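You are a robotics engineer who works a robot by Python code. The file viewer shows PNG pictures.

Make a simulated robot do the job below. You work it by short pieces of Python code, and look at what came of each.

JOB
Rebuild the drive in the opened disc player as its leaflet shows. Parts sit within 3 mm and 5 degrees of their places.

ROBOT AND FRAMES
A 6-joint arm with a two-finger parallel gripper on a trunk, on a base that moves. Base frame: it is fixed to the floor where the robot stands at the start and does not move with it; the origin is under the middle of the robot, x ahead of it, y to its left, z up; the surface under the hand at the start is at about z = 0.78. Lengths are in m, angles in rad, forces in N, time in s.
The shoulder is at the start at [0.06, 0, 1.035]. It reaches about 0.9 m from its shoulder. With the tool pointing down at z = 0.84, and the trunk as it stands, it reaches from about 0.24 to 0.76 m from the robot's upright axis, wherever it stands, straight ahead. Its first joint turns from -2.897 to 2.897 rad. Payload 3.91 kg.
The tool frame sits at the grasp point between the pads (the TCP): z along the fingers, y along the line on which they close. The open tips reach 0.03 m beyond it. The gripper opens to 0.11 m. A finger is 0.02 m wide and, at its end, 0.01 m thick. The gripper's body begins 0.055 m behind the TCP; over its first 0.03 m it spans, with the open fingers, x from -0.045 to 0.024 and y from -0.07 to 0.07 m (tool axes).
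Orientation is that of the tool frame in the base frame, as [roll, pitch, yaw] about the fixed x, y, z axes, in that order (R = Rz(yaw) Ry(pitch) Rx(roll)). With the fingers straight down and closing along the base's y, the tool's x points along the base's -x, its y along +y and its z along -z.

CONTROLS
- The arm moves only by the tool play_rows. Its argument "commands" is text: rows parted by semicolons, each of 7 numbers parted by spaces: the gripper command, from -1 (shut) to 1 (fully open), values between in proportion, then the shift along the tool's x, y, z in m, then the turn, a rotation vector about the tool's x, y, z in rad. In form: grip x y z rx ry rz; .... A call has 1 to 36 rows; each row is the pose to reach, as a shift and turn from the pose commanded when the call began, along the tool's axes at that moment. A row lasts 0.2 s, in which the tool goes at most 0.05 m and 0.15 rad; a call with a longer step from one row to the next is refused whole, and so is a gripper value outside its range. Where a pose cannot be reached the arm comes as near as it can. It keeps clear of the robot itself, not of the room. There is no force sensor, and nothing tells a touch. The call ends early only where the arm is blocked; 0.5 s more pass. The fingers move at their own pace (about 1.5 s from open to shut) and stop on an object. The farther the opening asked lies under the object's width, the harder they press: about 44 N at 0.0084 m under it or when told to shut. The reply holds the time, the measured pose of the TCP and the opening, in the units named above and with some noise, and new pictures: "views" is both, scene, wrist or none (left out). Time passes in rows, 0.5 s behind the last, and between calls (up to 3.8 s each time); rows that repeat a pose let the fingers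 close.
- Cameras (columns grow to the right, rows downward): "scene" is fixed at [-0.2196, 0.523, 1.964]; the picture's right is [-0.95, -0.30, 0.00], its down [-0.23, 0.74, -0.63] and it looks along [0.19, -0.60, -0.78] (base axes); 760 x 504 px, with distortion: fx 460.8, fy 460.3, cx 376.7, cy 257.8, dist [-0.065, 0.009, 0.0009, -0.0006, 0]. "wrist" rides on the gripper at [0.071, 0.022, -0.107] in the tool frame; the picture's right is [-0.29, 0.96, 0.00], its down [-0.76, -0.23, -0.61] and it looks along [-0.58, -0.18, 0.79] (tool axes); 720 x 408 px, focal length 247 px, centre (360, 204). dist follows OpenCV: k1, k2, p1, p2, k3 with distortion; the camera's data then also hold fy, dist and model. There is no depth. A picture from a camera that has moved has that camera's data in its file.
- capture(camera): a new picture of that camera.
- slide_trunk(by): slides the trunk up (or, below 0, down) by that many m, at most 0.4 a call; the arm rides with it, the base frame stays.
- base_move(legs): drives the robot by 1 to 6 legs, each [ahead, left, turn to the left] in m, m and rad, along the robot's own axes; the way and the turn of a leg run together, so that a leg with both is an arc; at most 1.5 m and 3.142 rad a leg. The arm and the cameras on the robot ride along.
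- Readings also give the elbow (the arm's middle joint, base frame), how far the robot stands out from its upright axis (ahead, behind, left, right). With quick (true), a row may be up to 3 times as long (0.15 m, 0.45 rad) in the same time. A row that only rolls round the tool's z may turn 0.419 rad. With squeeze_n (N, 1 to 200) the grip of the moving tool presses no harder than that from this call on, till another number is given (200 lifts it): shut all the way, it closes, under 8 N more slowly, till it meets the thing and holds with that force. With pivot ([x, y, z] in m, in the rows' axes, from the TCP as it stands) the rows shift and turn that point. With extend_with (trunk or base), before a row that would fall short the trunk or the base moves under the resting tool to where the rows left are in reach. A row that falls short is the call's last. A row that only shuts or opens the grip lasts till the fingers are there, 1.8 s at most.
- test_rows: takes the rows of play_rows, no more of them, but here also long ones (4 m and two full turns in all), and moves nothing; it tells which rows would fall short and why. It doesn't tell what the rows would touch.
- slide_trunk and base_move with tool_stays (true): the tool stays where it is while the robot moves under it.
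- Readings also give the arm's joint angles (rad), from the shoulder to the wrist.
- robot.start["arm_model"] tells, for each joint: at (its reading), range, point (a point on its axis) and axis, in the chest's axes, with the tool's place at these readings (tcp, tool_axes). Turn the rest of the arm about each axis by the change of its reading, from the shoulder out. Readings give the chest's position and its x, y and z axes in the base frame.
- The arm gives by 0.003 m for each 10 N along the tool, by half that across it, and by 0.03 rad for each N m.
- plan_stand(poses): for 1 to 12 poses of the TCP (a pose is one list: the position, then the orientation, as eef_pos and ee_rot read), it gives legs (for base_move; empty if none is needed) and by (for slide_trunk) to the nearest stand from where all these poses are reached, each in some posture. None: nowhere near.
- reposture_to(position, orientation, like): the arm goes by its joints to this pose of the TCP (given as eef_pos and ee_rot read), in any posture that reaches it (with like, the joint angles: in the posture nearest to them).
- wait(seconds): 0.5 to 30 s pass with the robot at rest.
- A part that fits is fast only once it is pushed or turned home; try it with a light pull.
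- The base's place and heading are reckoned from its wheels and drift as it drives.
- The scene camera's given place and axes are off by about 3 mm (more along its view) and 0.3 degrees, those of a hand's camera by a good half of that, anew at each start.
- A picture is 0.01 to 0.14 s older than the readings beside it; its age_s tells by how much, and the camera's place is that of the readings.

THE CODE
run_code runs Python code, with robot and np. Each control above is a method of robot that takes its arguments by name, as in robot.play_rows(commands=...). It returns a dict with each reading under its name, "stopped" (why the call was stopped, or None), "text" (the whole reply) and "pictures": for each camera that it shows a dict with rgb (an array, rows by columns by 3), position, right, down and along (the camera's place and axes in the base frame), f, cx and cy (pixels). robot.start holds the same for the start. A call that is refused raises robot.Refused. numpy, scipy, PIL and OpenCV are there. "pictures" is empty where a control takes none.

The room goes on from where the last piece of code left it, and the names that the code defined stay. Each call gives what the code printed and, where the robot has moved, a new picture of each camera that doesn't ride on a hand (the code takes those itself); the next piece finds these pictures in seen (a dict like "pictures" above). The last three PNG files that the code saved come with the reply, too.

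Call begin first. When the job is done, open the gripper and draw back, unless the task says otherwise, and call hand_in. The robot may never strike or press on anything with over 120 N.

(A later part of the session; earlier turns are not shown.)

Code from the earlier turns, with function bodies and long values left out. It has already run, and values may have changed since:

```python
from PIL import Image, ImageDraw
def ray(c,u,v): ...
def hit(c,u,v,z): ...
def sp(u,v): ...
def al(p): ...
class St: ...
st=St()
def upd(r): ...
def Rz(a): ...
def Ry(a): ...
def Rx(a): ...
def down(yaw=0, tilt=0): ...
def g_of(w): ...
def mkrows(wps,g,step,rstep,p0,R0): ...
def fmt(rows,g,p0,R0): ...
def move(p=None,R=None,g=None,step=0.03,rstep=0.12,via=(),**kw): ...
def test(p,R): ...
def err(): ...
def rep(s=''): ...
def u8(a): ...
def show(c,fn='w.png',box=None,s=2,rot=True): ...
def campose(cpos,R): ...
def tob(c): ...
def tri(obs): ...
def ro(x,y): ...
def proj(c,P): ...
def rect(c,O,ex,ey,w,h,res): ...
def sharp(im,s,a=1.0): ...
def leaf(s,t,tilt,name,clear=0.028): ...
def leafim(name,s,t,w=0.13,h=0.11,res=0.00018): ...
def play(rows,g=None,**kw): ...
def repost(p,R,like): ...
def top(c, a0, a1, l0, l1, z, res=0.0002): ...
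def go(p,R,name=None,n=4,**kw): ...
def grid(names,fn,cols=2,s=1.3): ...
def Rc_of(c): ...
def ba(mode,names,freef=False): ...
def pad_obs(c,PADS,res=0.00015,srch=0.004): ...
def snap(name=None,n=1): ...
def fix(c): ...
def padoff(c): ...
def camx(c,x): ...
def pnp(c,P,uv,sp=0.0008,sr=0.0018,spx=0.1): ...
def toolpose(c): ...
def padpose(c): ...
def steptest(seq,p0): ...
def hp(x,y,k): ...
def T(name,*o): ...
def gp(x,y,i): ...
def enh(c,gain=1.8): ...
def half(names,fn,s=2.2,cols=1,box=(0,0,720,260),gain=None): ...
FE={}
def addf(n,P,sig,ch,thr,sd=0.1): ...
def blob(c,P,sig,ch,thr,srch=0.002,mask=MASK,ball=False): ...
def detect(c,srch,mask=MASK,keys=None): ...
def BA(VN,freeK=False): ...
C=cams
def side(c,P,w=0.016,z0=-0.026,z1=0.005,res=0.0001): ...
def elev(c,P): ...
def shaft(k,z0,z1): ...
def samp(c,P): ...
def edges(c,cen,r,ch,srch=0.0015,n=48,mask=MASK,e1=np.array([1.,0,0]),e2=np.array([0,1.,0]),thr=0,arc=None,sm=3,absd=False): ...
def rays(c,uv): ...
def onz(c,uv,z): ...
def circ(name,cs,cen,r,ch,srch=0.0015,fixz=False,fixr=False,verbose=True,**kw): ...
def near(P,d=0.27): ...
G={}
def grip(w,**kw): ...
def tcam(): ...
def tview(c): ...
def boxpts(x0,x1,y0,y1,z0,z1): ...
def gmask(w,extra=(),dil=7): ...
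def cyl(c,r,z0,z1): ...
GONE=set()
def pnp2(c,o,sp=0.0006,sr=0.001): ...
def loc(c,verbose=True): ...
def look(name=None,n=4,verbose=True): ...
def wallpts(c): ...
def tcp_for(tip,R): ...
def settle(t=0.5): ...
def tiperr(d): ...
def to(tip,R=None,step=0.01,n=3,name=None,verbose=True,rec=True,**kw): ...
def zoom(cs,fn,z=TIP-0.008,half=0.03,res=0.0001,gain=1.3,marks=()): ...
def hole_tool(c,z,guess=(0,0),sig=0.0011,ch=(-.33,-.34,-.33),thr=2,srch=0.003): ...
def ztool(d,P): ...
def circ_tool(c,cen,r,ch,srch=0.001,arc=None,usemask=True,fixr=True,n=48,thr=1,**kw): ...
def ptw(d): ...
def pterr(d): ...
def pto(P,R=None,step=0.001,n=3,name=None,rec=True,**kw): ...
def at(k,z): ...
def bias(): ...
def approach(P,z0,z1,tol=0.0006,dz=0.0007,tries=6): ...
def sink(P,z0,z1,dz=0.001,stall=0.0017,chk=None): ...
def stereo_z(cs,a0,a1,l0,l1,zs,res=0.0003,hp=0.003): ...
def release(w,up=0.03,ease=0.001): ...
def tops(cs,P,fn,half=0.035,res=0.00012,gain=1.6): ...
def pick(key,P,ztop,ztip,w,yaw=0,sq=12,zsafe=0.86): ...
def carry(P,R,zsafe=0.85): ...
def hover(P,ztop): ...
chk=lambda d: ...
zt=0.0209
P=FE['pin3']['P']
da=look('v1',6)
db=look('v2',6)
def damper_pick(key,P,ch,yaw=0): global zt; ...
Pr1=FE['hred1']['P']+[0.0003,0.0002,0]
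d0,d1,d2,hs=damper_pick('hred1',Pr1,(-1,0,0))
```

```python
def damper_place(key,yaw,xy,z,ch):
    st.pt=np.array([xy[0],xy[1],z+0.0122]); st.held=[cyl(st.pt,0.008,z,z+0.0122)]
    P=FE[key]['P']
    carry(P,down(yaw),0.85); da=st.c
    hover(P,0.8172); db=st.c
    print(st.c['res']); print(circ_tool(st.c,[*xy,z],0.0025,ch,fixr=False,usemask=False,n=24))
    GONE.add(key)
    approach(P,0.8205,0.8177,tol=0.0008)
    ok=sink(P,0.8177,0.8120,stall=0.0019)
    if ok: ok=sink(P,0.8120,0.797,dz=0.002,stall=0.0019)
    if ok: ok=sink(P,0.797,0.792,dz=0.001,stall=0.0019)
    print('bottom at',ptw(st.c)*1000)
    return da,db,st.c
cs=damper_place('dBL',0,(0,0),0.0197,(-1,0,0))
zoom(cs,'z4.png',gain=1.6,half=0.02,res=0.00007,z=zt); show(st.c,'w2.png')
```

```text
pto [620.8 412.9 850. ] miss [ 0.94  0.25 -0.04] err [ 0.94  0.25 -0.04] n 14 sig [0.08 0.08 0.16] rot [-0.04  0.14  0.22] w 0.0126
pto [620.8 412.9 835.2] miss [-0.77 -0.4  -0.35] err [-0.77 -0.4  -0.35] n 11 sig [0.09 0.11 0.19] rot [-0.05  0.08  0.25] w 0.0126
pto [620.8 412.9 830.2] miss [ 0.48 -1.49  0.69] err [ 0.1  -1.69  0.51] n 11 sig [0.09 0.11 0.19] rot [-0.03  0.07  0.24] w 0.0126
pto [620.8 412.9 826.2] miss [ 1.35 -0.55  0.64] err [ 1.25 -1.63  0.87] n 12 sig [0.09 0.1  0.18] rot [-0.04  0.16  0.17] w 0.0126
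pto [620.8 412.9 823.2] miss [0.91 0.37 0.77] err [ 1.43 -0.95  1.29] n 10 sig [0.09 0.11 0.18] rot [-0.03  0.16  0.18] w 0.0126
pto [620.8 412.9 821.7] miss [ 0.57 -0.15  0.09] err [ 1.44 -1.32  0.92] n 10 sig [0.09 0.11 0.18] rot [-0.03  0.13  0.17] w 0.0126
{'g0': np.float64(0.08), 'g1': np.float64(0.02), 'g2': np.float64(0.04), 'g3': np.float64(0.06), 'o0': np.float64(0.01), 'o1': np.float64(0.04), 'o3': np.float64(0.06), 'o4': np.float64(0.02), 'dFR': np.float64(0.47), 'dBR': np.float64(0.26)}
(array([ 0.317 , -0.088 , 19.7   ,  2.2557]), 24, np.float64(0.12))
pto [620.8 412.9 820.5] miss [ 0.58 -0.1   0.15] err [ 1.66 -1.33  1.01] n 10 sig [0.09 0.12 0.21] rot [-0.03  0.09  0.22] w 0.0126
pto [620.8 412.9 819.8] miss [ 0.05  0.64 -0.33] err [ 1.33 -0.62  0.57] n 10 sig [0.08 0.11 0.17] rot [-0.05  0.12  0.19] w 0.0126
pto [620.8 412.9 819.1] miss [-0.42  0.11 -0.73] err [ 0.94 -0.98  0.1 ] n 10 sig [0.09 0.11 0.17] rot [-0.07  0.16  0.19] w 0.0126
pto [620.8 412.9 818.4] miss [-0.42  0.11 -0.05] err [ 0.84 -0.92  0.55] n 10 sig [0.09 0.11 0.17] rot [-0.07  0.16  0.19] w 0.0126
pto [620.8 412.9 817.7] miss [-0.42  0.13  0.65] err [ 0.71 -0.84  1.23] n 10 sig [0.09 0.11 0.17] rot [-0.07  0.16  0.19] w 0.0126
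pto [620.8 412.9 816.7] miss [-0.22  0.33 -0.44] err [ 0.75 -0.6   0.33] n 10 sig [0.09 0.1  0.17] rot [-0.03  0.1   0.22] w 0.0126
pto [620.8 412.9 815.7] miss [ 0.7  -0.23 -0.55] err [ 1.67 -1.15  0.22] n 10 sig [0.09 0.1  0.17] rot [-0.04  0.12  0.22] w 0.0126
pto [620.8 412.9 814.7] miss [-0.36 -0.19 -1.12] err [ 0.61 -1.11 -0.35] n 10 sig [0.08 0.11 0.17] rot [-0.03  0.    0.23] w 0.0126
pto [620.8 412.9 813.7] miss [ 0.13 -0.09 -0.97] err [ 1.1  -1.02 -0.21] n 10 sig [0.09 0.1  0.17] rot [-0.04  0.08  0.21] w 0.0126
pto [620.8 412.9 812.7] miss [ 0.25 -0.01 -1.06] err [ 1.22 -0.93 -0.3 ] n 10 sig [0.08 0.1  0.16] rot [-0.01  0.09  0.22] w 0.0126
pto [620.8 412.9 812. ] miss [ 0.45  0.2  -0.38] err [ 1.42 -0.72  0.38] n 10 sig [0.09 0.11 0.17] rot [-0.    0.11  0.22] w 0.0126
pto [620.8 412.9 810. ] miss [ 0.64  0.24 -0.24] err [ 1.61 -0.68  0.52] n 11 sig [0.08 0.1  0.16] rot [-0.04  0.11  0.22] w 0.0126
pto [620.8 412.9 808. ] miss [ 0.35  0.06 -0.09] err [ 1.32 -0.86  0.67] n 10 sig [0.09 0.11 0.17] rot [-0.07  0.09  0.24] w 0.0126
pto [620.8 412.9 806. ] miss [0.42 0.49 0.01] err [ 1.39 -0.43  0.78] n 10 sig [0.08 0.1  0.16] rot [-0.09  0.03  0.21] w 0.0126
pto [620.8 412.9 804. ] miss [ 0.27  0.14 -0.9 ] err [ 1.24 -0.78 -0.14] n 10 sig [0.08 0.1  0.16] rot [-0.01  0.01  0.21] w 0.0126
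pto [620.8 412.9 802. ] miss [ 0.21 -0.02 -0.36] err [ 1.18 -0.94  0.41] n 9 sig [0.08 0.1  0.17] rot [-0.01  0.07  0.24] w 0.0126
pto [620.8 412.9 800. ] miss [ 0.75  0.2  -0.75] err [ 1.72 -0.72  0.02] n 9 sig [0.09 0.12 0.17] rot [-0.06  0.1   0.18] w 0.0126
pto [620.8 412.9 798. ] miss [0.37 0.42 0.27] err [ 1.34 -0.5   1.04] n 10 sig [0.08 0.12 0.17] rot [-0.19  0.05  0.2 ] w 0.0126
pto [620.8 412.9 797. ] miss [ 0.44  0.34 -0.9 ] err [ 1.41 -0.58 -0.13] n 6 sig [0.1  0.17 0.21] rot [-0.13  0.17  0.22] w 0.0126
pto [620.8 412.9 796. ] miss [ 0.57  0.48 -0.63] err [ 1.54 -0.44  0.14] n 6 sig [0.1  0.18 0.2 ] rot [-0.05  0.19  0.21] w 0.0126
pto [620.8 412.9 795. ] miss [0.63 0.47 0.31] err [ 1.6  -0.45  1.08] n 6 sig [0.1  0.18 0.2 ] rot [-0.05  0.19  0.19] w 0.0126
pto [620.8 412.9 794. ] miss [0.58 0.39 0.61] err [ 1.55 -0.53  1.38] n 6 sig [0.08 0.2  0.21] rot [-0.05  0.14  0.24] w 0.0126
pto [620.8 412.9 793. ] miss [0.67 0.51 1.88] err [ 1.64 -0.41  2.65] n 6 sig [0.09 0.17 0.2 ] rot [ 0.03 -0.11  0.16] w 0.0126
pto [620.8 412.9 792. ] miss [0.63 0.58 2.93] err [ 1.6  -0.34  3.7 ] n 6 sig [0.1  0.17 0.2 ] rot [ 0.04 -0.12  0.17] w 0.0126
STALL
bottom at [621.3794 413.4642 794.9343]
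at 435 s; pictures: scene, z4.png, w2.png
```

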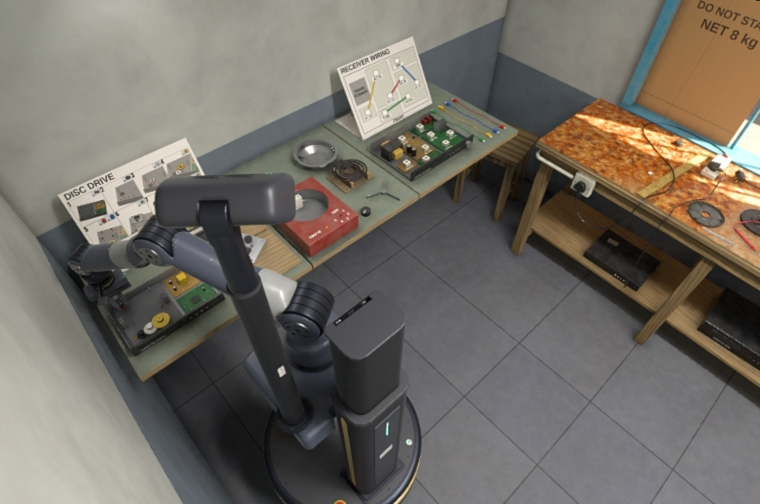

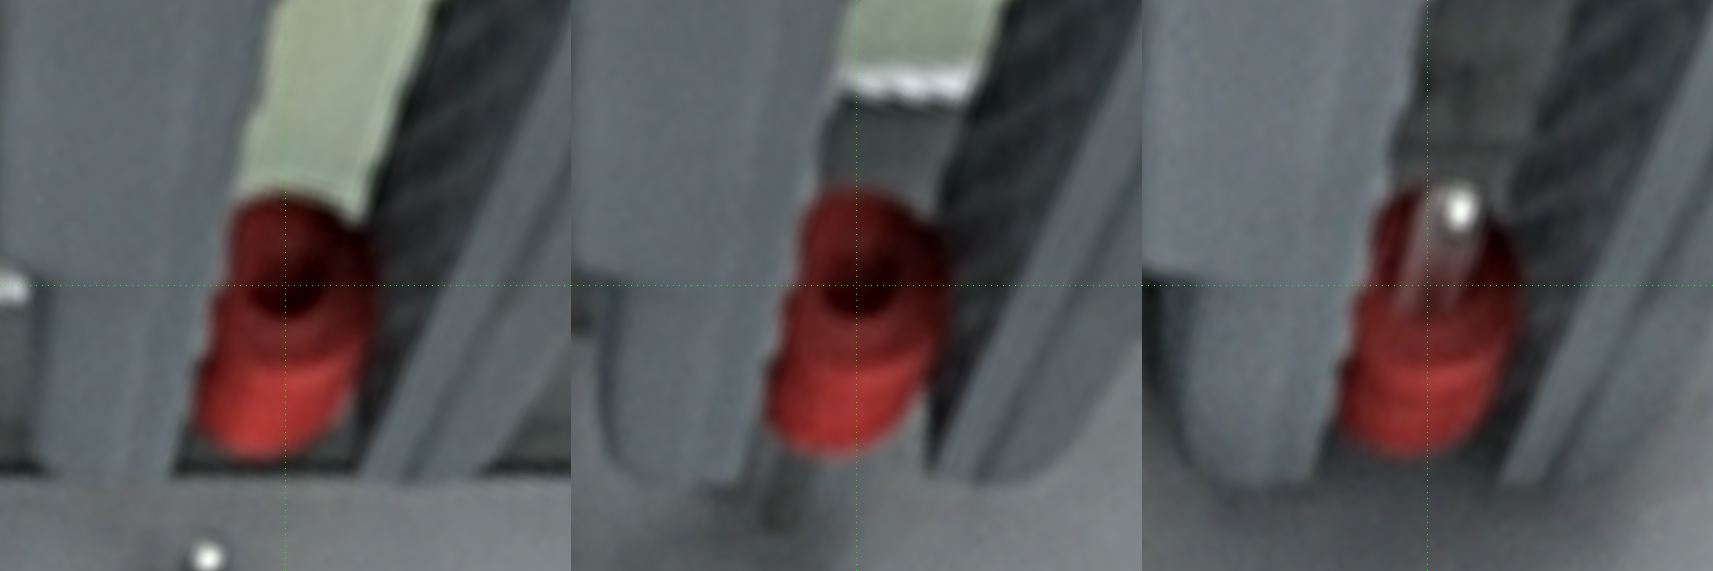

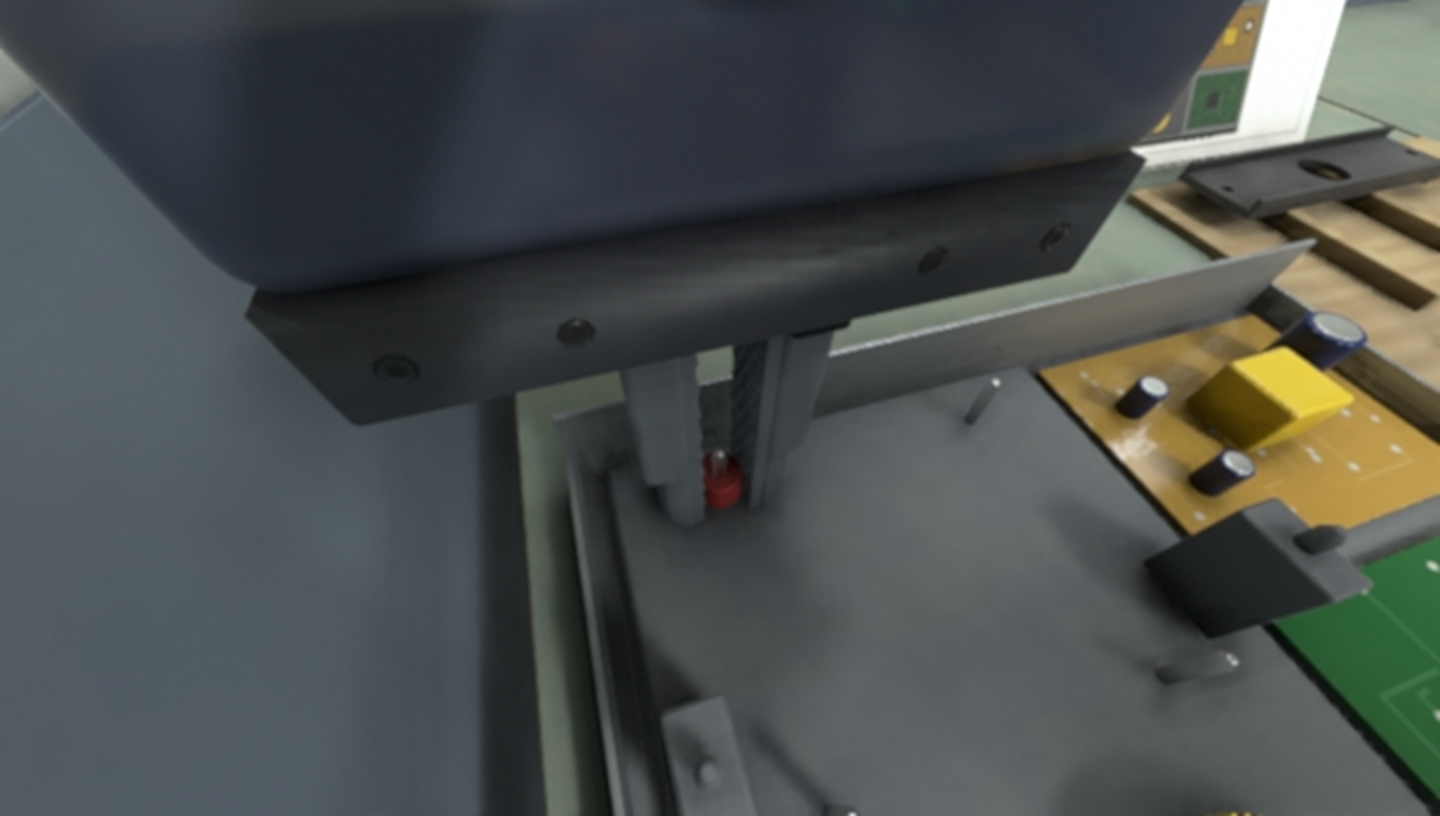

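```python
def release(w,up=0.03,ease=0.001):
    if ease: move(st.cp+[0,0,ease],step=0.001)
    grip(w); st.held=[]
    move(st.cp+[0,0,0.024],step=0.002); move(st.cp+[0,0,up-0.024],step=0.01); settle()
release(0.019,0.065,0.0025); GONE.discard('dBL'); da=look()
d0,d1,d2,hs=damper_pick('hred2',G['hred2'],(-1,0,0))
zoom([d0,d1,d2],'z3.png',gain=1.3,half=0.02,res=0.00007,z=zt)
tops([da],at('dBL',0.8075),'t1.png',gain=1.6,half=0.03)
```

```text
loc n 14 med 0.05 tip [620.82 414.96 862.15] sig [0.09 0.09 0.18] tip-cmd [1.04 1.16 0.92] rot [-0.07  0.02 -0.09]
to [484.6  55.9 817.5] miss [ 0.23 -0.82 -0.04] n 14 sig [0.07 0.07 0.18] rot [-0.1   0.1  -0.13] w 0.0246
to [484.6  55.9 807.5] miss [-0.38 -0.46  0.44] n 13 sig [0.08 0.07 0.17] rot [-0.06  0.08 -0.14] w 0.0246
to [484.6  55.9 799.5] miss [ 0.64  0.04 -0.72] n 13 sig [0.07 0.07 0.17] rot [-0.02  0.09 -0.15] w 0.0246
to [484.6  55.9 791.5] miss [-0.17  0.53 -0.01] n 11 sig [0.07 0.08 0.16] rot [-0.12  0.1  -0.15] w 0.0246
to [484.6  55.9 787.5] miss [0.97 0.36 0.74] n 12 sig [0.06 0.08 0.16] rot [-0.08  0.1  -0.14] w 0.0246
to [484.6  55.9 787.5] miss [-0.32  0.65  0.9 ] n 11 sig [0.07 0.08 0.16] rot [-0.04  0.14 -0.14] w 0.0246
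to [484.6  55.9 787.5] miss [-0.43  0.03  0.21] n 12 sig [0.07 0.08 0.16] rot [-0.08  0.07 -0.16] w 0.0246
width 0.0133
loc n 11 med 0.06 tip [484.65  55.66 787.56] sig [0.07 0.08 0.17] tip-cmd [ 0.43 -0.37  0.54] rot [ 0.08  0.12 -0.14]
loc n 15 med 0.05 tip [484.75  56.11 818.74] sig [0.08 0.06 0.17] tip-cmd [0.54 0.08 0.73] rot [ 0.1   0.03 -0.16]
width 0.0133
zt 0.019457508495863564 [-0.4225 -0.0427 19.6133]
hole (array([-0.5131,  0.1254, 19.6133,  2.6878]), 24, np.float64(0.03))
hole (array([-0.0952,  0.0044, 19.4575,  2.4667]), 15, np.float64(0.07))
hole (array([-0.2118,  0.0199, 19.4575,  2.5244]), 15, np.float64(0.08))
at 461 s; pictures: scene, z3.png, t1.png
```

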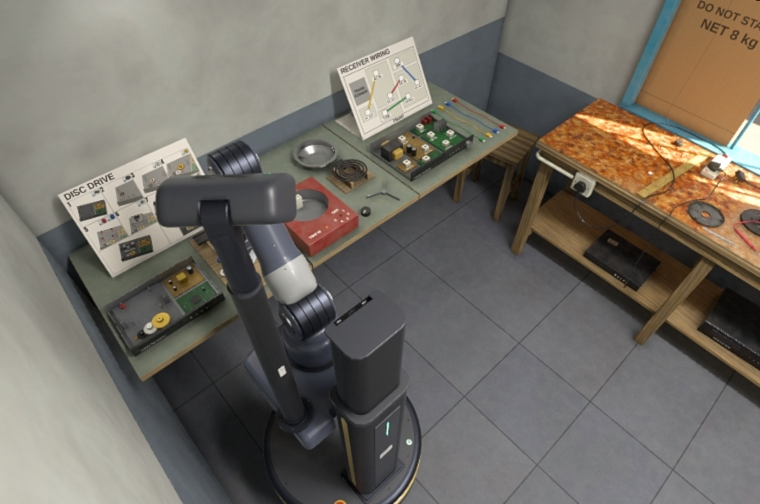

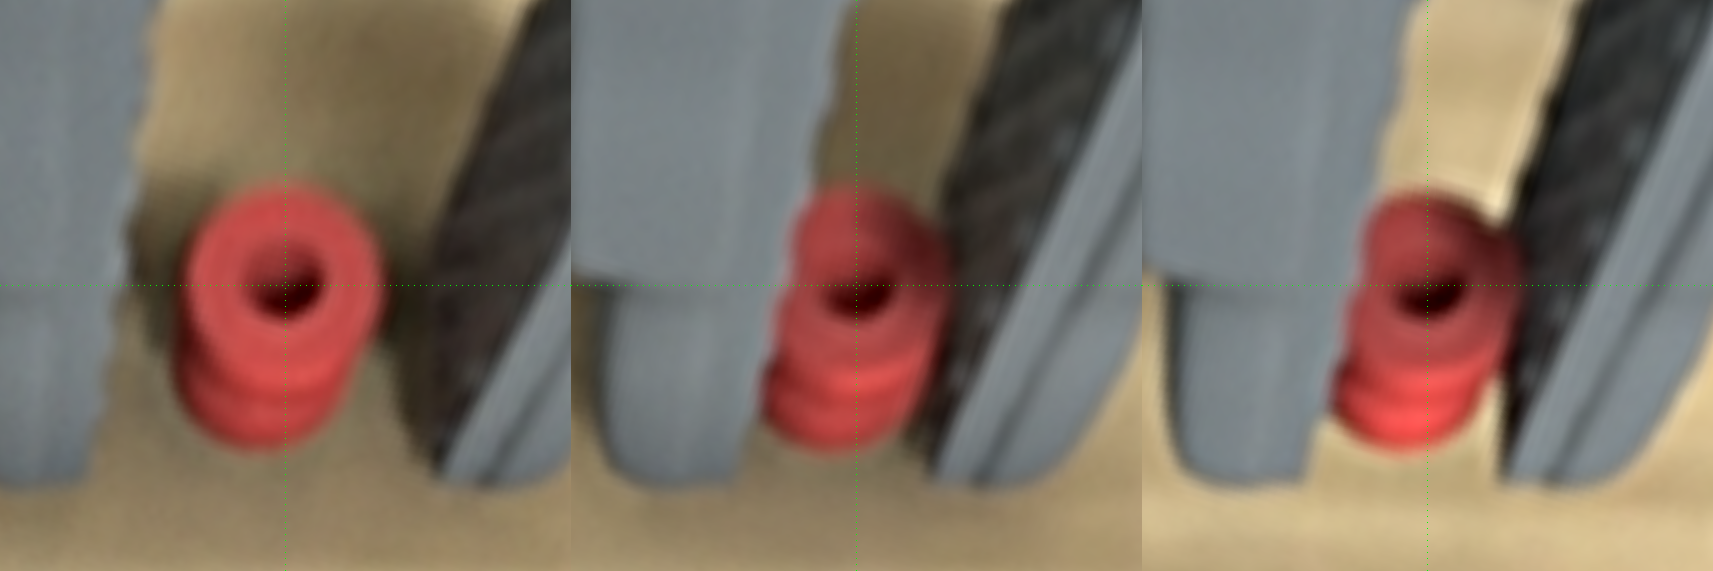

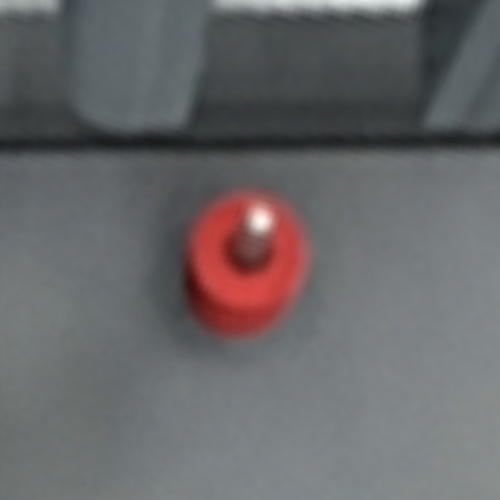

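```python
GONE.add('dBL')
cs=damper_place('dBR',0,(-0.0001,0),0.0195,(-1,0,0))
zoom(cs,'z4.png',gain=1.6,half=0.02,res=0.00007,z=zt)
```

```text
pto [621.5 323.  850. ] miss [ 1.38 -0.77  2.56] err [ 1.38 -0.77  2.56] n 14 sig [0.08 0.08 0.18] rot [ 0.07  0.03 -0.14] w 0.0133
pto [621.5 323.  835.2] miss [ 0.99 -1.    0.71] err [ 0.99 -1.    0.71] n 14 sig [0.07 0.07 0.16] rot [ 0.01  0.04 -0.13] w 0.0133
pto [621.5 323.  830.2] miss [ 0.81  0.17 -0.32] err [ 1.31 -0.33  0.04] n 13 sig [0.07 0.08 0.18] rot [ 0.01  0.11 -0.16] w 0.0133
pto [621.5 323.  826.2] miss [-0.17 -1.    1.08] err [ 0.8  -1.39  1.25] n 13 sig [0.07 0.08 0.17] rot [ 0.01  0.07 -0.14] w 0.0133
pto [621.5 323.  823.2] miss [-1.2  -0.29 -0.85] err [-0.3  -1.15 -0.19] n 13 sig [0.07 0.08 0.17] rot [-0.05  0.08 -0.15] w 0.0133
pto [621.5 323.  821.7] miss [ 0.2  -0.55 -0.3 ] err [ 0.62 -1.52  0.02] n 13 sig [0.06 0.08 0.17] rot [-0.01  0.07 -0.14] w 0.0133
{'g0': np.float64(0.05), 'g1': np.float64(0.04), 'g4': np.float64(0.03), 'g5': np.float64(0.02), 'o0': np.float64(0.06), 'o1': np.float64(0.07), 'o2': np.float64(0.02), 'o3': np.float64(0.05), 'o4': np.float64(0.03), 'o5': np.float64(0.03), 'o6': np.float64(0.06), 'hblue1': np.float64(0.22), 'ph4': np.float64(0.2)}
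(array([ 0.051 , -0.1465, 19.5   ,  2.2086]), 22, np.float64(0.08))
pto [621.5 323.  820.5] miss [ 0.17 -0.55  0.93] err [ 0.67 -1.71  1.15] n 13 sig [0.06 0.08 0.17] rot [-0.01  0.07 -0.14] w 0.0133
pto [621.5 323.  819.8] miss [-0.23  0.58  0.65] err [ 0.32 -0.77  1.18] n 13 sig [0.06 0.08 0.17] rot [ 0.04  0.05 -0.13] w 0.0132
pto [621.5 323.  819.1] miss [-0.03  0.75  0.24] err [ 0.44 -0.44  1.  ] n 13 sig [0.06 0.08 0.17] rot [ 0.02  0.04 -0.13] w 0.0132
pto [621.5 323.  818.4] miss [-0.05  0.73  0.94] err [ 0.38 -0.24  1.81] n 13 sig [0.06 0.08 0.17] rot [ 0.02  0.04 -0.13] w 0.0132
pto [621.5 323.  817.7] miss [ 1.24  0.35 -0.55] err [ 1.64 -0.35  0.63] n 13 sig [0.06 0.08 0.16] rot [ 0.04  0.07 -0.13] w 0.0132
pto [621.5 323.  817.7] miss [-0.01  0.48  0.62] err [ 0.84 -0.09  1.66] n 13 sig [0.06 0.08 0.17] rot [ 0.07  0.04 -0.13] w 0.0132
pto [621.5 323.  816.7] miss [0.02 0.09 0.02] err [ 0.88 -0.27  1.32] n 13 sig [0.06 0.08 0.17] rot [ 0.02  0.08 -0.15] w 0.0132
pto [621.5 323.  815.7] miss [-0.46 -0.57 -0.15] err [ 0.4  -0.93  1.15] n 13 sig [0.06 0.08 0.16] rot [ 0.02  0.08 -0.16] w 0.0132
pto [621.5 323.  814.7] miss [-0.24 -0.27 -0.67] err [ 0.62 -0.64  0.62] n 13 sig [0.06 0.08 0.16] rot [ 0.02  0.04 -0.13] w 0.0132
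pto [621.5 323.  813.7] miss [-0.02 -0.1  -0.71] err [ 0.83 -0.46  0.58] n 13 sig [0.06 0.08 0.16] rot [ 0.03  0.06 -0.13] w 0.0132
pto [621.5 323.  812.7] miss [ 0.45  0.13 -1.  ] err [ 1.3  -0.24  0.3 ] n 13 sig [0.06 0.08 0.16] rot [ 0.06  0.1  -0.17] w 0.0132
pto [621.5 323.  812. ] miss [ 0.67  0.23 -0.45] err [ 1.53 -0.13  0.84] n 13 sig [0.06 0.08 0.16] rot [ 0.05  0.1  -0.18] w 0.0132
pto [621.5 323.  810. ] miss [ 0.1  -0.31 -0.12] err [ 0.96 -0.68  1.17] n 13 sig [0.06 0.07 0.16] rot [ 0.03  0.08 -0.15] w 0.0132
pto [621.5 323.  808. ] miss [ 0.34 -0.08  0.42] err [ 1.2  -0.45  1.72] n 13 sig [0.06 0.07 0.16] rot [ 0.09  0.04 -0.14] w 0.0132
pto [621.5 323.  806. ] miss [ 0.09 -0.46 -0.01] err [ 0.95 -0.82  1.29] n 13 sig [0.05 0.07 0.16] rot [ 0.14 -0.05 -0.15] w 0.0132
pto [621.5 323.  804. ] miss [ 0.26 -0.36 -1.12] err [ 1.12 -0.72  0.18] n 13 sig [0.05 0.07 0.15] rot [ 0.02  0.08 -0.13] w 0.0132
pto [621.5 323.  802. ] miss [ 0.34 -0.43 -1.04] err [ 1.2  -0.8   0.25] n 13 sig [0.05 0.08 0.15] rot [ 0.07  0.07 -0.14] w 0.0132
pto [621.5 323.  800. ] miss [ 0.07 -0.46 -0.2 ] err [ 0.93 -0.82  1.09] n 13 sig [0.05 0.07 0.15] rot [ 0.13 -0.04 -0.11] w 0.0132
pto [621.5 323.  798. ] miss [ 0.18 -0.58 -0.86] err [ 1.04 -0.95  0.44] n 13 sig [0.05 0.08 0.15] rot [ 0.06  0.01 -0.16] w 0.0132
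pto [621.5 323.  797. ] miss [ 0.26 -0.49 -1.76] err [ 1.11 -0.85 -0.47] n 13 sig [0.05 0.08 0.15] rot [ 0.05  0.08 -0.16] w 0.0132
pto [621.5 323.  796. ] miss [ 0.43  0.11 -1.12] err [ 1.29 -0.26  0.18] n 13 sig [0.05 0.08 0.15] rot [ 0.04  0.07 -0.16] w 0.0132
pto [621.5 323.  795. ] miss [ 0.39  0.16 -0.18] err [ 1.25 -0.21  1.11] n 13 sig [0.05 0.08 0.15] rot [-0.    0.03 -0.15] w 0.0132
pto [621.5 323.  794. ] miss [0.38 0.16 0.85] err [ 1.24 -0.21  2.14] n 13 sig [0.05 0.08 0.15] rot [ 0.06 -0.05 -0.13] w 0.0132
pto [621.5 323.  793. ] miss [0.38 0.15 1.85] err [ 1.24 -0.21  3.15] n 13 sig [0.05 0.08 0.15] rot [ 0.06 -0.07 -0.13] w 0.0132
pto [621.5 323.  792. ] miss [0.39 0.15 2.81] err [ 1.25 -0.22  4.1 ] n 13 sig [0.05 0.08 0.15] rot [-0.   -0.   -0.14] w 0.0132
STALL
bottom at [621.8722 323.1863 794.8084]
at 501 s; pictures: scene, z4.png
```

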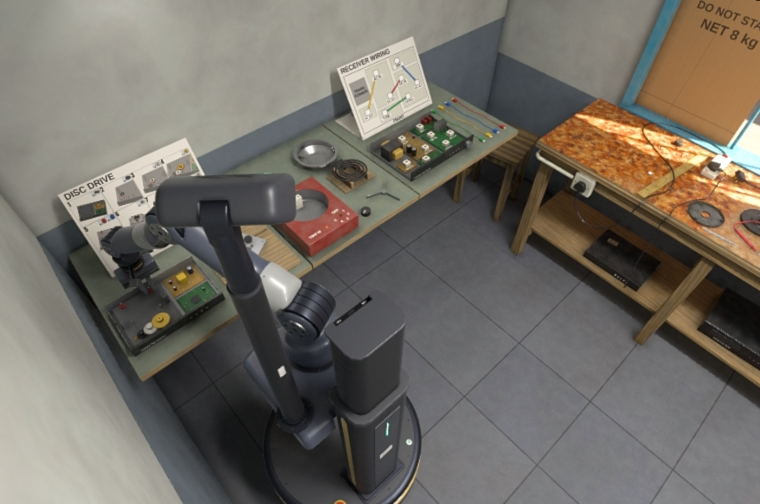

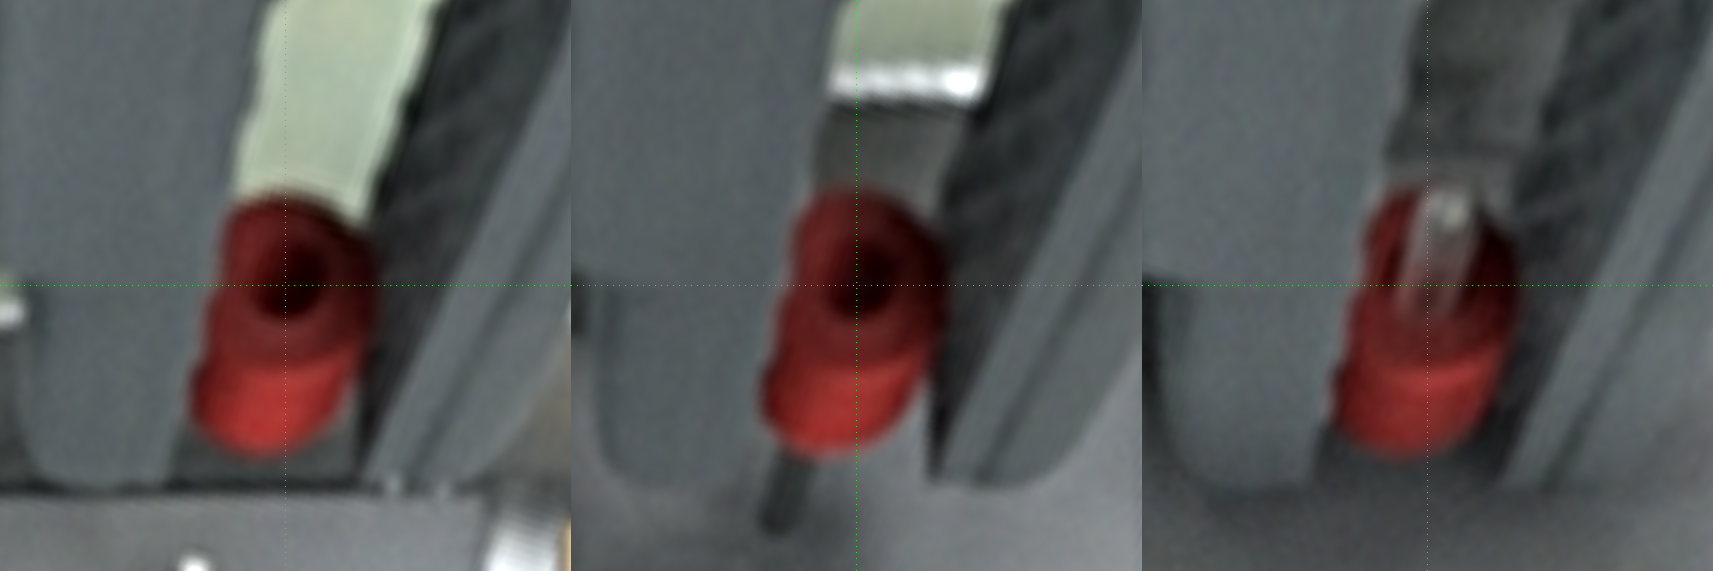

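```python
release(0.019,0.065,0.0025); da=look()
def topgrid(c,a0,a1,l0,l1,z,res=0.0002,gain=1.0,stepm=0.01):
    im=Image.fromarray(u8(sharp(top(c,a0,a1,l0,l1,z,res),0.0008/res,.6)*gain)); dr=ImageDraw.Draw(im)
    for a in np.arange(np.ceil(a0/stepm),a1/stepm)*stepm:
        y=(a1-a)/res; dr.text((2,y-5),'%d'%round(a*1000),fill=(255,0,255))
        for l in np.arange(np.ceil(l0/stepm),l1/stepm)*stepm:
            x=(l1-l)/res; dr.ellipse((x-1,y-1,x+1,y+1),fill=(0,255,0))
    for l in np.arange(np.ceil(l0/stepm),l1/stepm)*stepm: dr.text(((l1-l)/res-8,2),'%d'%round(l*1000),fill=(255,0,255))
    return np.array(im)
Image.fromarray(np.hstack([topgrid(C['b4'],0.50,0.70,-0.08,0.13,0.793,0.00022),topgrid(C['b5'],0.58,0.78,-0.15,0.14,0.793,0.00022)[:909]])).save('t3.png')
tops([da],at('dBR',0.8075),'t1.png',gain=1.6,half=0.03)
```

```text
loc n 13 med 0.05 tip [620.11 321.53 860.67] sig [0.09 0.09 0.19] tip-cmd [-0.41 -1.87  0.16] rot [-0.05  0.17 -0.14]
at 508 s; pictures: scene, t1.png
```

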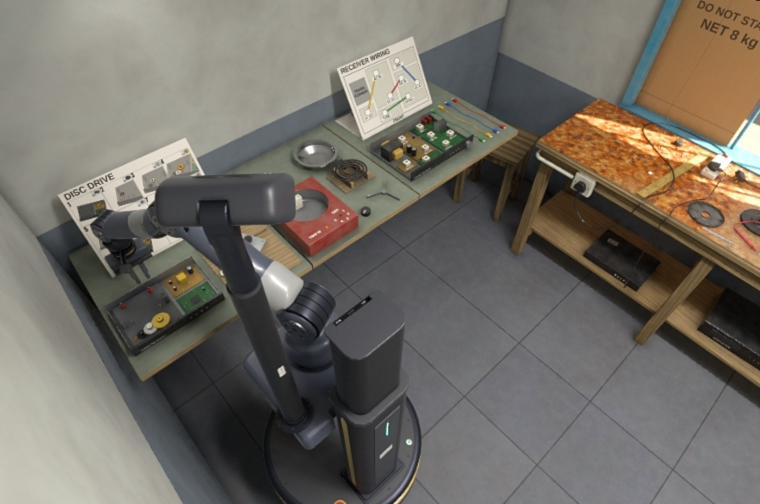

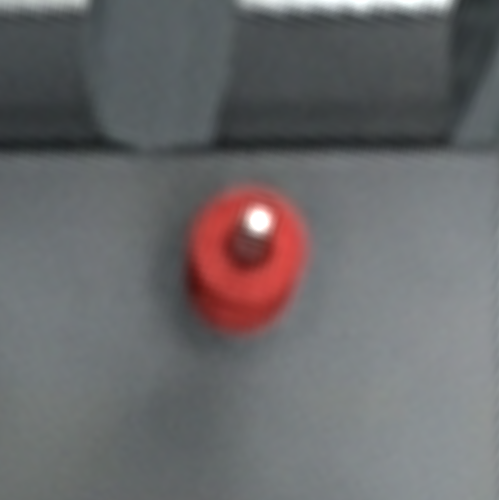

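View /workdir/runs/start0/t3.png

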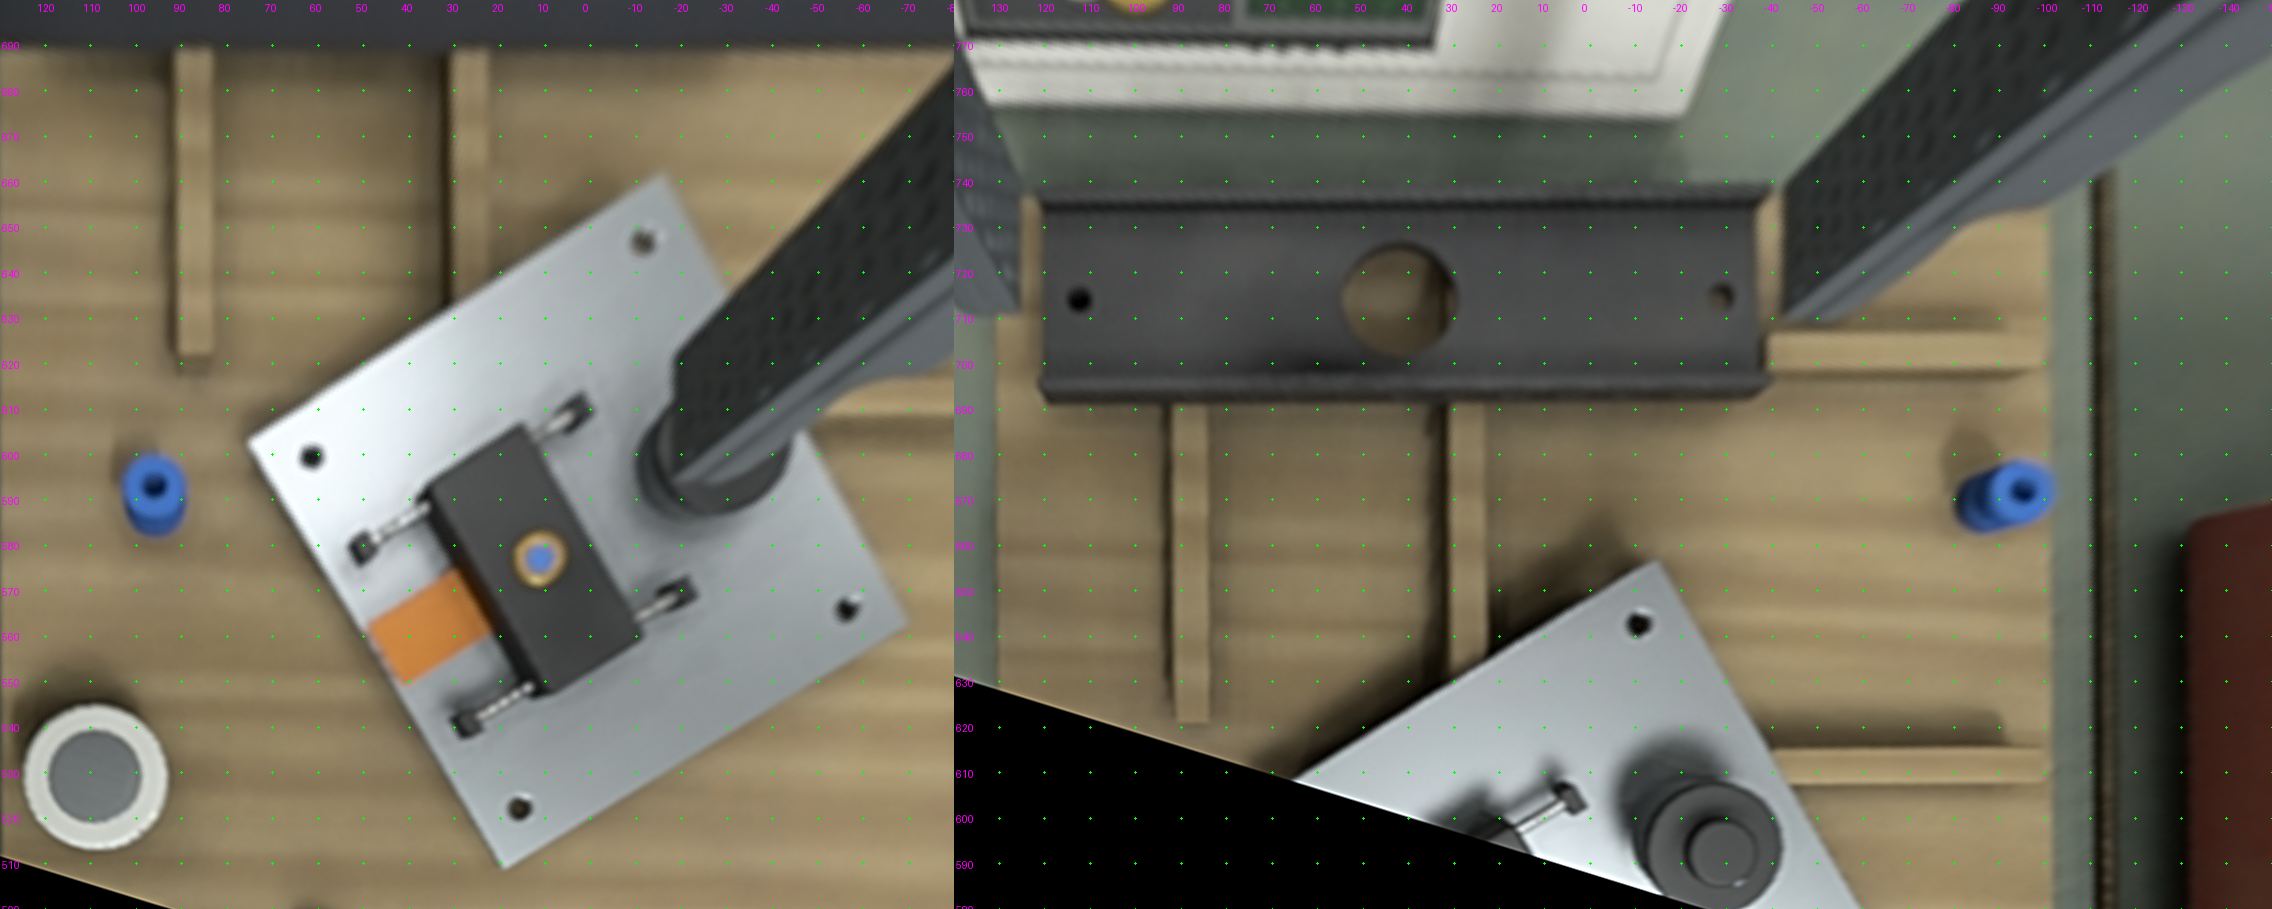

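```python
GONE.discard('dBL');GONE.discard('dBR');GONE.discard('pin3')
addf('clampc',G['clampin'][:3],0.005,(-.33,-.34,-.33),8,0.25)
d0,d1,d2,hs=damper_pick('hblue1',G['hblue1'],(0,0,-1),yaw=90)
print(d0['res'])
zoom([d0,d1,d2],'z3.png',gain=1.3,half=0.02,res=0.00007,z=zt)
```

```text
to [591.3  96.2 817.5] miss [ 0.65 -0.66  0.27] n 2 sig [0.15 0.19 0.52] rot [-0.09  0.28 -0.24] w 0.0251
to [591.3  96.2 807.5] miss [ 1.27  0.06 -0.58] n 2 sig [0.16 0.19 0.51] rot [ 0.08  0.2  -0.28] w 0.0251
to [591.3  96.2 799.5] miss [ 0.8  -0.14  0.78] n 2 sig [0.15 0.19 0.5 ] rot [ 0.04  0.31 -0.19] w 0.0251
to [591.3  96.2 791.5] miss [ 0.65  0.8  -0.47] n 2 sig [0.16 0.19 0.48] rot [ 0.02  0.26 -0.21] w 0.0251
to [591.3  96.2 787.5] miss [0.28 0.   0.91] n 2 sig [0.16 0.2  0.48] rot [ 0.02  0.38 -0.23] w 0.0251
to [591.3  96.2 787.5] miss [ 0.61 -0.07 -0.6 ] n 2 sig [0.16 0.2  0.48] rot [ 0.01  0.26 -0.27] w 0.0251
width 0.013
loc n 1 med 0.06 tip [592.17  95.84 787.62] sig [0.18 0.2  0.57] tip-cmd [ 1.68 -0.18  0.39] rot [-0.01  0.07 -0.28]
loc n 1 med 0.13 tip [592.11  95.06 818.75] sig [0.19 0.19 0.58] tip-cmd [ 1.62 -0.96  0.52] rot [-0.05  0.13 -0.28]
width 0.013
zt 0.01951811289923357 [-0.0728  0.6576 18.8036]
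hole (array([-0.3933,  0.8742, 18.8036,  2.608 ]), 24, np.float64(0.03))
hole (array([-0.296 , -0.0131, 19.5181,  2.6233]), 24, np.float64(0.07))
hole (array([-0.2301, -0.1891, 19.5181,  2.5715]), 24, np.float64(0.11))
{'hblue1': np.float64(0.51), 'ph4': np.float64(0.19)}
at 525 s; pictures: scene, z3.png
```

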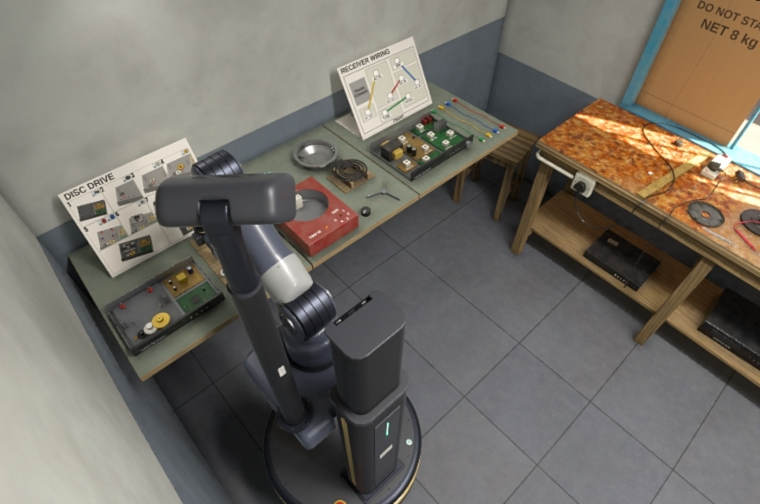

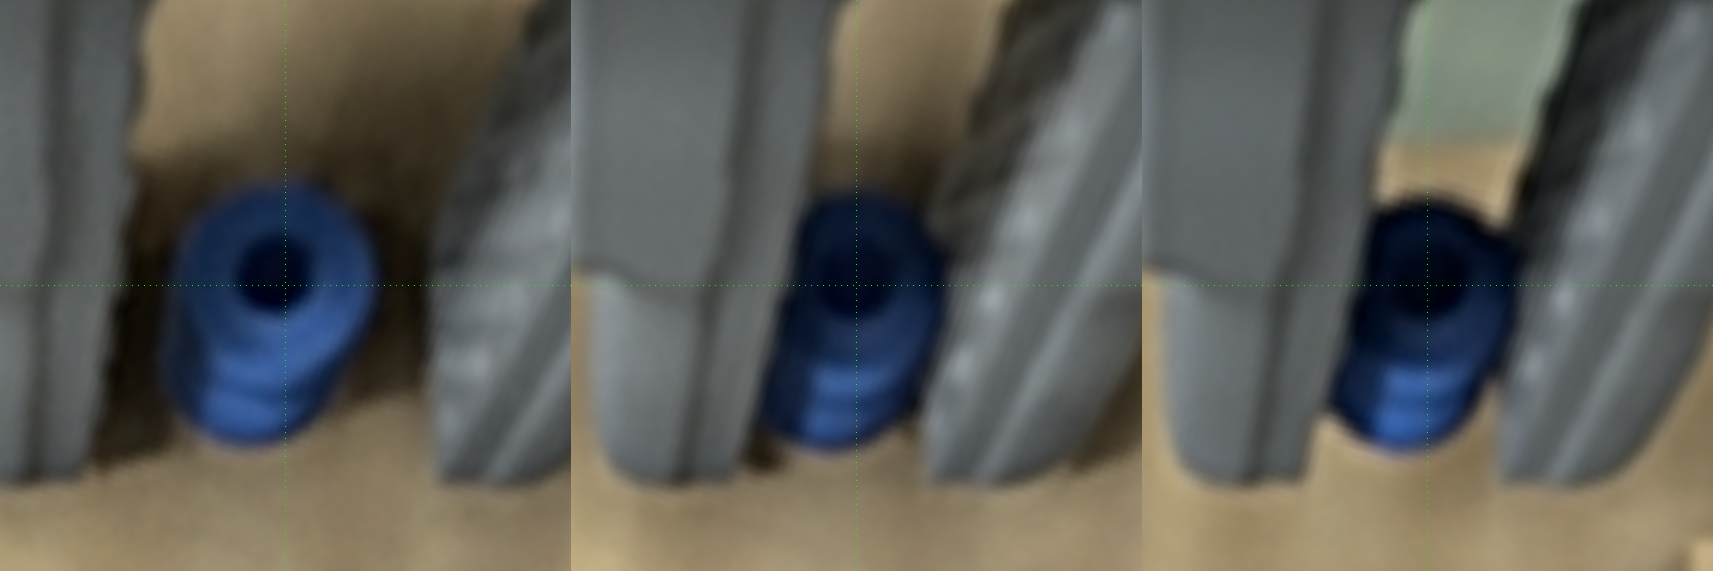

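```python
cs=damper_place('dFL',60,(-0.0003,0),0.0193,(0,0,-1))
zoom(cs,'z4.png',gain=1.6,half=0.02,res=0.00007,z=zt); show(st.c,'w2.png')
```

```text
pto [538.7 412.3 850. ] miss [ 1.14  0.75 -1.62] err [ 1.14  0.75 -1.62] n 6 sig [0.08 0.07 0.14] rot [ 0.17  0.14 -0.1 ] w 0.013
pto [538.7 412.3 835.2] miss [ 0.64  0.29 -0.58] err [ 0.64  0.29 -0.58] n 5 sig [0.08 0.06 0.14] rot [ 0.12  0.16 -0.06] w 0.013
pto [538.7 412.3 830.2] miss [0.01 0.04 0.37] err [0.33 0.18 0.08] n 5 sig [0.08 0.06 0.13] rot [ 0.17  0.08 -0.04] w 0.013
pto [538.7 412.3 826.2] miss [ 0.58 -1.06 -0.05] err [ 0.9  -0.89 -0.12] n 5 sig [0.07 0.06 0.13] rot [ 0.21  0.13 -0.09] w 0.013
pto [538.7 412.3 823.2] miss [ 0.47  0.7  -0.02] err [ 1.06  0.38 -0.12] n 5 sig [0.07 0.06 0.13] rot [ 0.16  0.07 -0.09] w 0.013
pto [538.7 412.3 821.7] miss [-0.25 -0.   -0.35] err [ 0.52 -0.04 -0.46] n 5 sig [0.07 0.06 0.13] rot [ 0.19  0.06 -0.04] w 0.013
{'o0': np.float64(0.1), 'pin1': np.float64(0.16), 'dFR': np.float64(0.38), 'dBL': np.float64(0.26), 'dBR': np.float64(0.23)}
(array([ 0.0077,  0.1937, 19.3   ,  2.7049]), 14, np.float64(0.04))
pto [538.7 412.3 820.5] miss [ 1.25  0.26 -0.21] err [ 1.93  0.22 -0.44] n 5 sig [0.07 0.05 0.12] rot [ 0.09  0.12 -0.08] w 0.013
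pto [538.7 412.3 819.8] miss [ 0.53  0.89 -0.38] err [ 1.64  0.94 -0.68] n 5 sig [0.07 0.05 0.12] rot [ 0.2   0.05 -0.06] w 0.013
pto [538.7 412.3 819.1] miss [ 0.29 -0.81  0.55] err [ 1.61 -0.46  0.12] n 5 sig [0.07 0.05 0.12] rot [ 0.23  0.1  -0.04] w 0.013
pto [538.7 412.3 819.1] miss [ 0.29 -0.79  0.52] err [ 1.75 -0.71  0.25] n 5 sig [0.07 0.05 0.12] rot [ 0.24  0.1  -0.05] w 0.013
pto [538.7 412.3 819.1] miss [ 0.33 -0.81  0.51] err [ 1.91 -0.96  0.42] n 5 sig [0.07 0.05 0.12] rot [ 0.24  0.1  -0.05] w 0.013
pto [538.7 412.3 819.1] miss [-0.37  0.01 -0.51] err [ 1.34 -0.44 -0.43] n 5 sig [0.07 0.05 0.12] rot [ 0.19  0.15 -0.06] w 0.013
pto [538.7 412.3 818.4] miss [-0.33 -0.    0.19] err [ 1.31 -0.46  0.12] n 5 sig [0.07 0.05 0.12] rot [ 0.19  0.15 -0.06] w 0.013
pto [538.7 412.3 817.7] miss [-0.46  0.05 -0.11] err [ 1.05 -0.44 -0.1 ] n 5 sig [0.07 0.05 0.12] rot [ 0.17  0.13 -0.03] w 0.013
pto [538.7 412.3 816.7] miss [-0.32  0.17  0.01] err [ 1.03 -0.36  0.01] n 5 sig [0.07 0.06 0.12] rot [ 0.18  0.14 -0.03] w 0.013
pto [538.7 412.3 815.7] miss [ 1.54  0.08 -0.35] err [ 2.89 -0.45 -0.35] n 5 sig [0.07 0.05 0.12] rot [ 0.2   0.11 -0.1 ] w 0.013
pto [538.7 412.3 814.7] miss [ 0.05  0.02 -0.25] err [ 1.39 -0.51 -0.25] n 5 sig [0.07 0.05 0.12] rot [ 0.22  0.09 -0.01] w 0.013
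pto [538.7 412.3 813.7] miss [ 0.46  0.42 -1.18] err [ 1.81 -0.11 -1.18] n 5 sig [0.07 0.05 0.12] rot [ 0.16  0.16 -0.09] w 0.013
pto [538.7 412.3 812.7] miss [ 0.35  0.42 -0.93] err [ 1.7  -0.11 -0.93] n 5 sig [0.07 0.05 0.11] rot [ 0.21  0.16 -0.05] w 0.013
pto [538.7 412.3 812. ] miss [ 0.31  0.38 -0.24] err [ 1.66 -0.15 -0.24] n 5 sig [0.07 0.05 0.12] rot [ 0.22  0.13 -0.01] w 0.013
pto [538.7 412.3 810. ] miss [0.29 0.31 0.65] err [ 1.64 -0.22  0.64] n 5 sig [0.06 0.05 0.11] rot [ 0.25  0.   -0.03] w 0.013
pto [538.7 412.3 808. ] miss [ 0.34  0.41 -0.15] err [ 1.69 -0.12 -0.15] n 5 sig [0.07 0.05 0.12] rot [ 0.2   0.17 -0.01] w 0.013
pto [538.7 412.3 806. ] miss [0.43 0.64 0.66] err [1.78 0.11 0.66] n 5 sig [0.07 0.05 0.13] rot [ 0.29  0.04 -0.04] w 0.013
pto [538.7 412.3 804. ] miss [0.38 0.9  0.19] err [1.73 0.37 0.19] n 5 sig [0.07 0.05 0.12] rot [ 0.13  0.15 -0.09] w 0.013
pto [538.7 412.3 802. ] miss [0.39 0.43 0.62] err [ 1.74 -0.1   0.62] n 5 sig [0.07 0.05 0.11] rot [ 0.18  0.14 -0.06] w 0.013
pto [538.7 412.3 800. ] miss [0.39 0.39 1.38] err [ 1.73 -0.14  1.38] n 5 sig [0.07 0.05 0.13] rot [ 0.28  0.07 -0.09] w 0.013
pto [538.7 412.3 798. ] miss [0.34 0.24 0.55] err [ 1.69 -0.29  0.55] n 3 sig [0.07 0.05 0.12] rot [ 0.26  0.02 -0.11] w 0.013
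pto [538.7 412.3 797. ] miss [ 0.24  0.39 -0.04] err [ 1.59 -0.14 -0.04] n 3 sig [0.07 0.05 0.12] rot [ 0.29 -0.02 -0.13] w 0.013
pto [538.7 412.3 796. ] miss [0.38 0.33 0.43] err [ 1.72 -0.2   0.43] n 3 sig [0.07 0.05 0.12] rot [ 0.32  0.04 -0.08] w 0.013
pto [538.7 412.3 795. ] miss [0.29 0.37 0.06] err [ 1.64 -0.16  0.06] n 3 sig [0.07 0.05 0.12] rot [ 0.36 -0.   -0.02] w 0.013
pto [538.7 412.3 794. ] miss [0.23 0.32 1.01] err [ 1.58 -0.21  1.01] n 3 sig [0.07 0.05 0.12] rot [ 0.17 -0.   -0.13] w 0.013
pto [538.7 412.3 793. ] miss [0.2  0.33 2.  ] err [ 1.55 -0.2   2.  ] n 3 sig [0.07 0.05 0.12] rot [ 0.16 -0.01 -0.11] w 0.013
STALL
bottom at [538.9308 412.5854 795.0014]
at 564 s; pictures: scene, z4.png, w2.png
```

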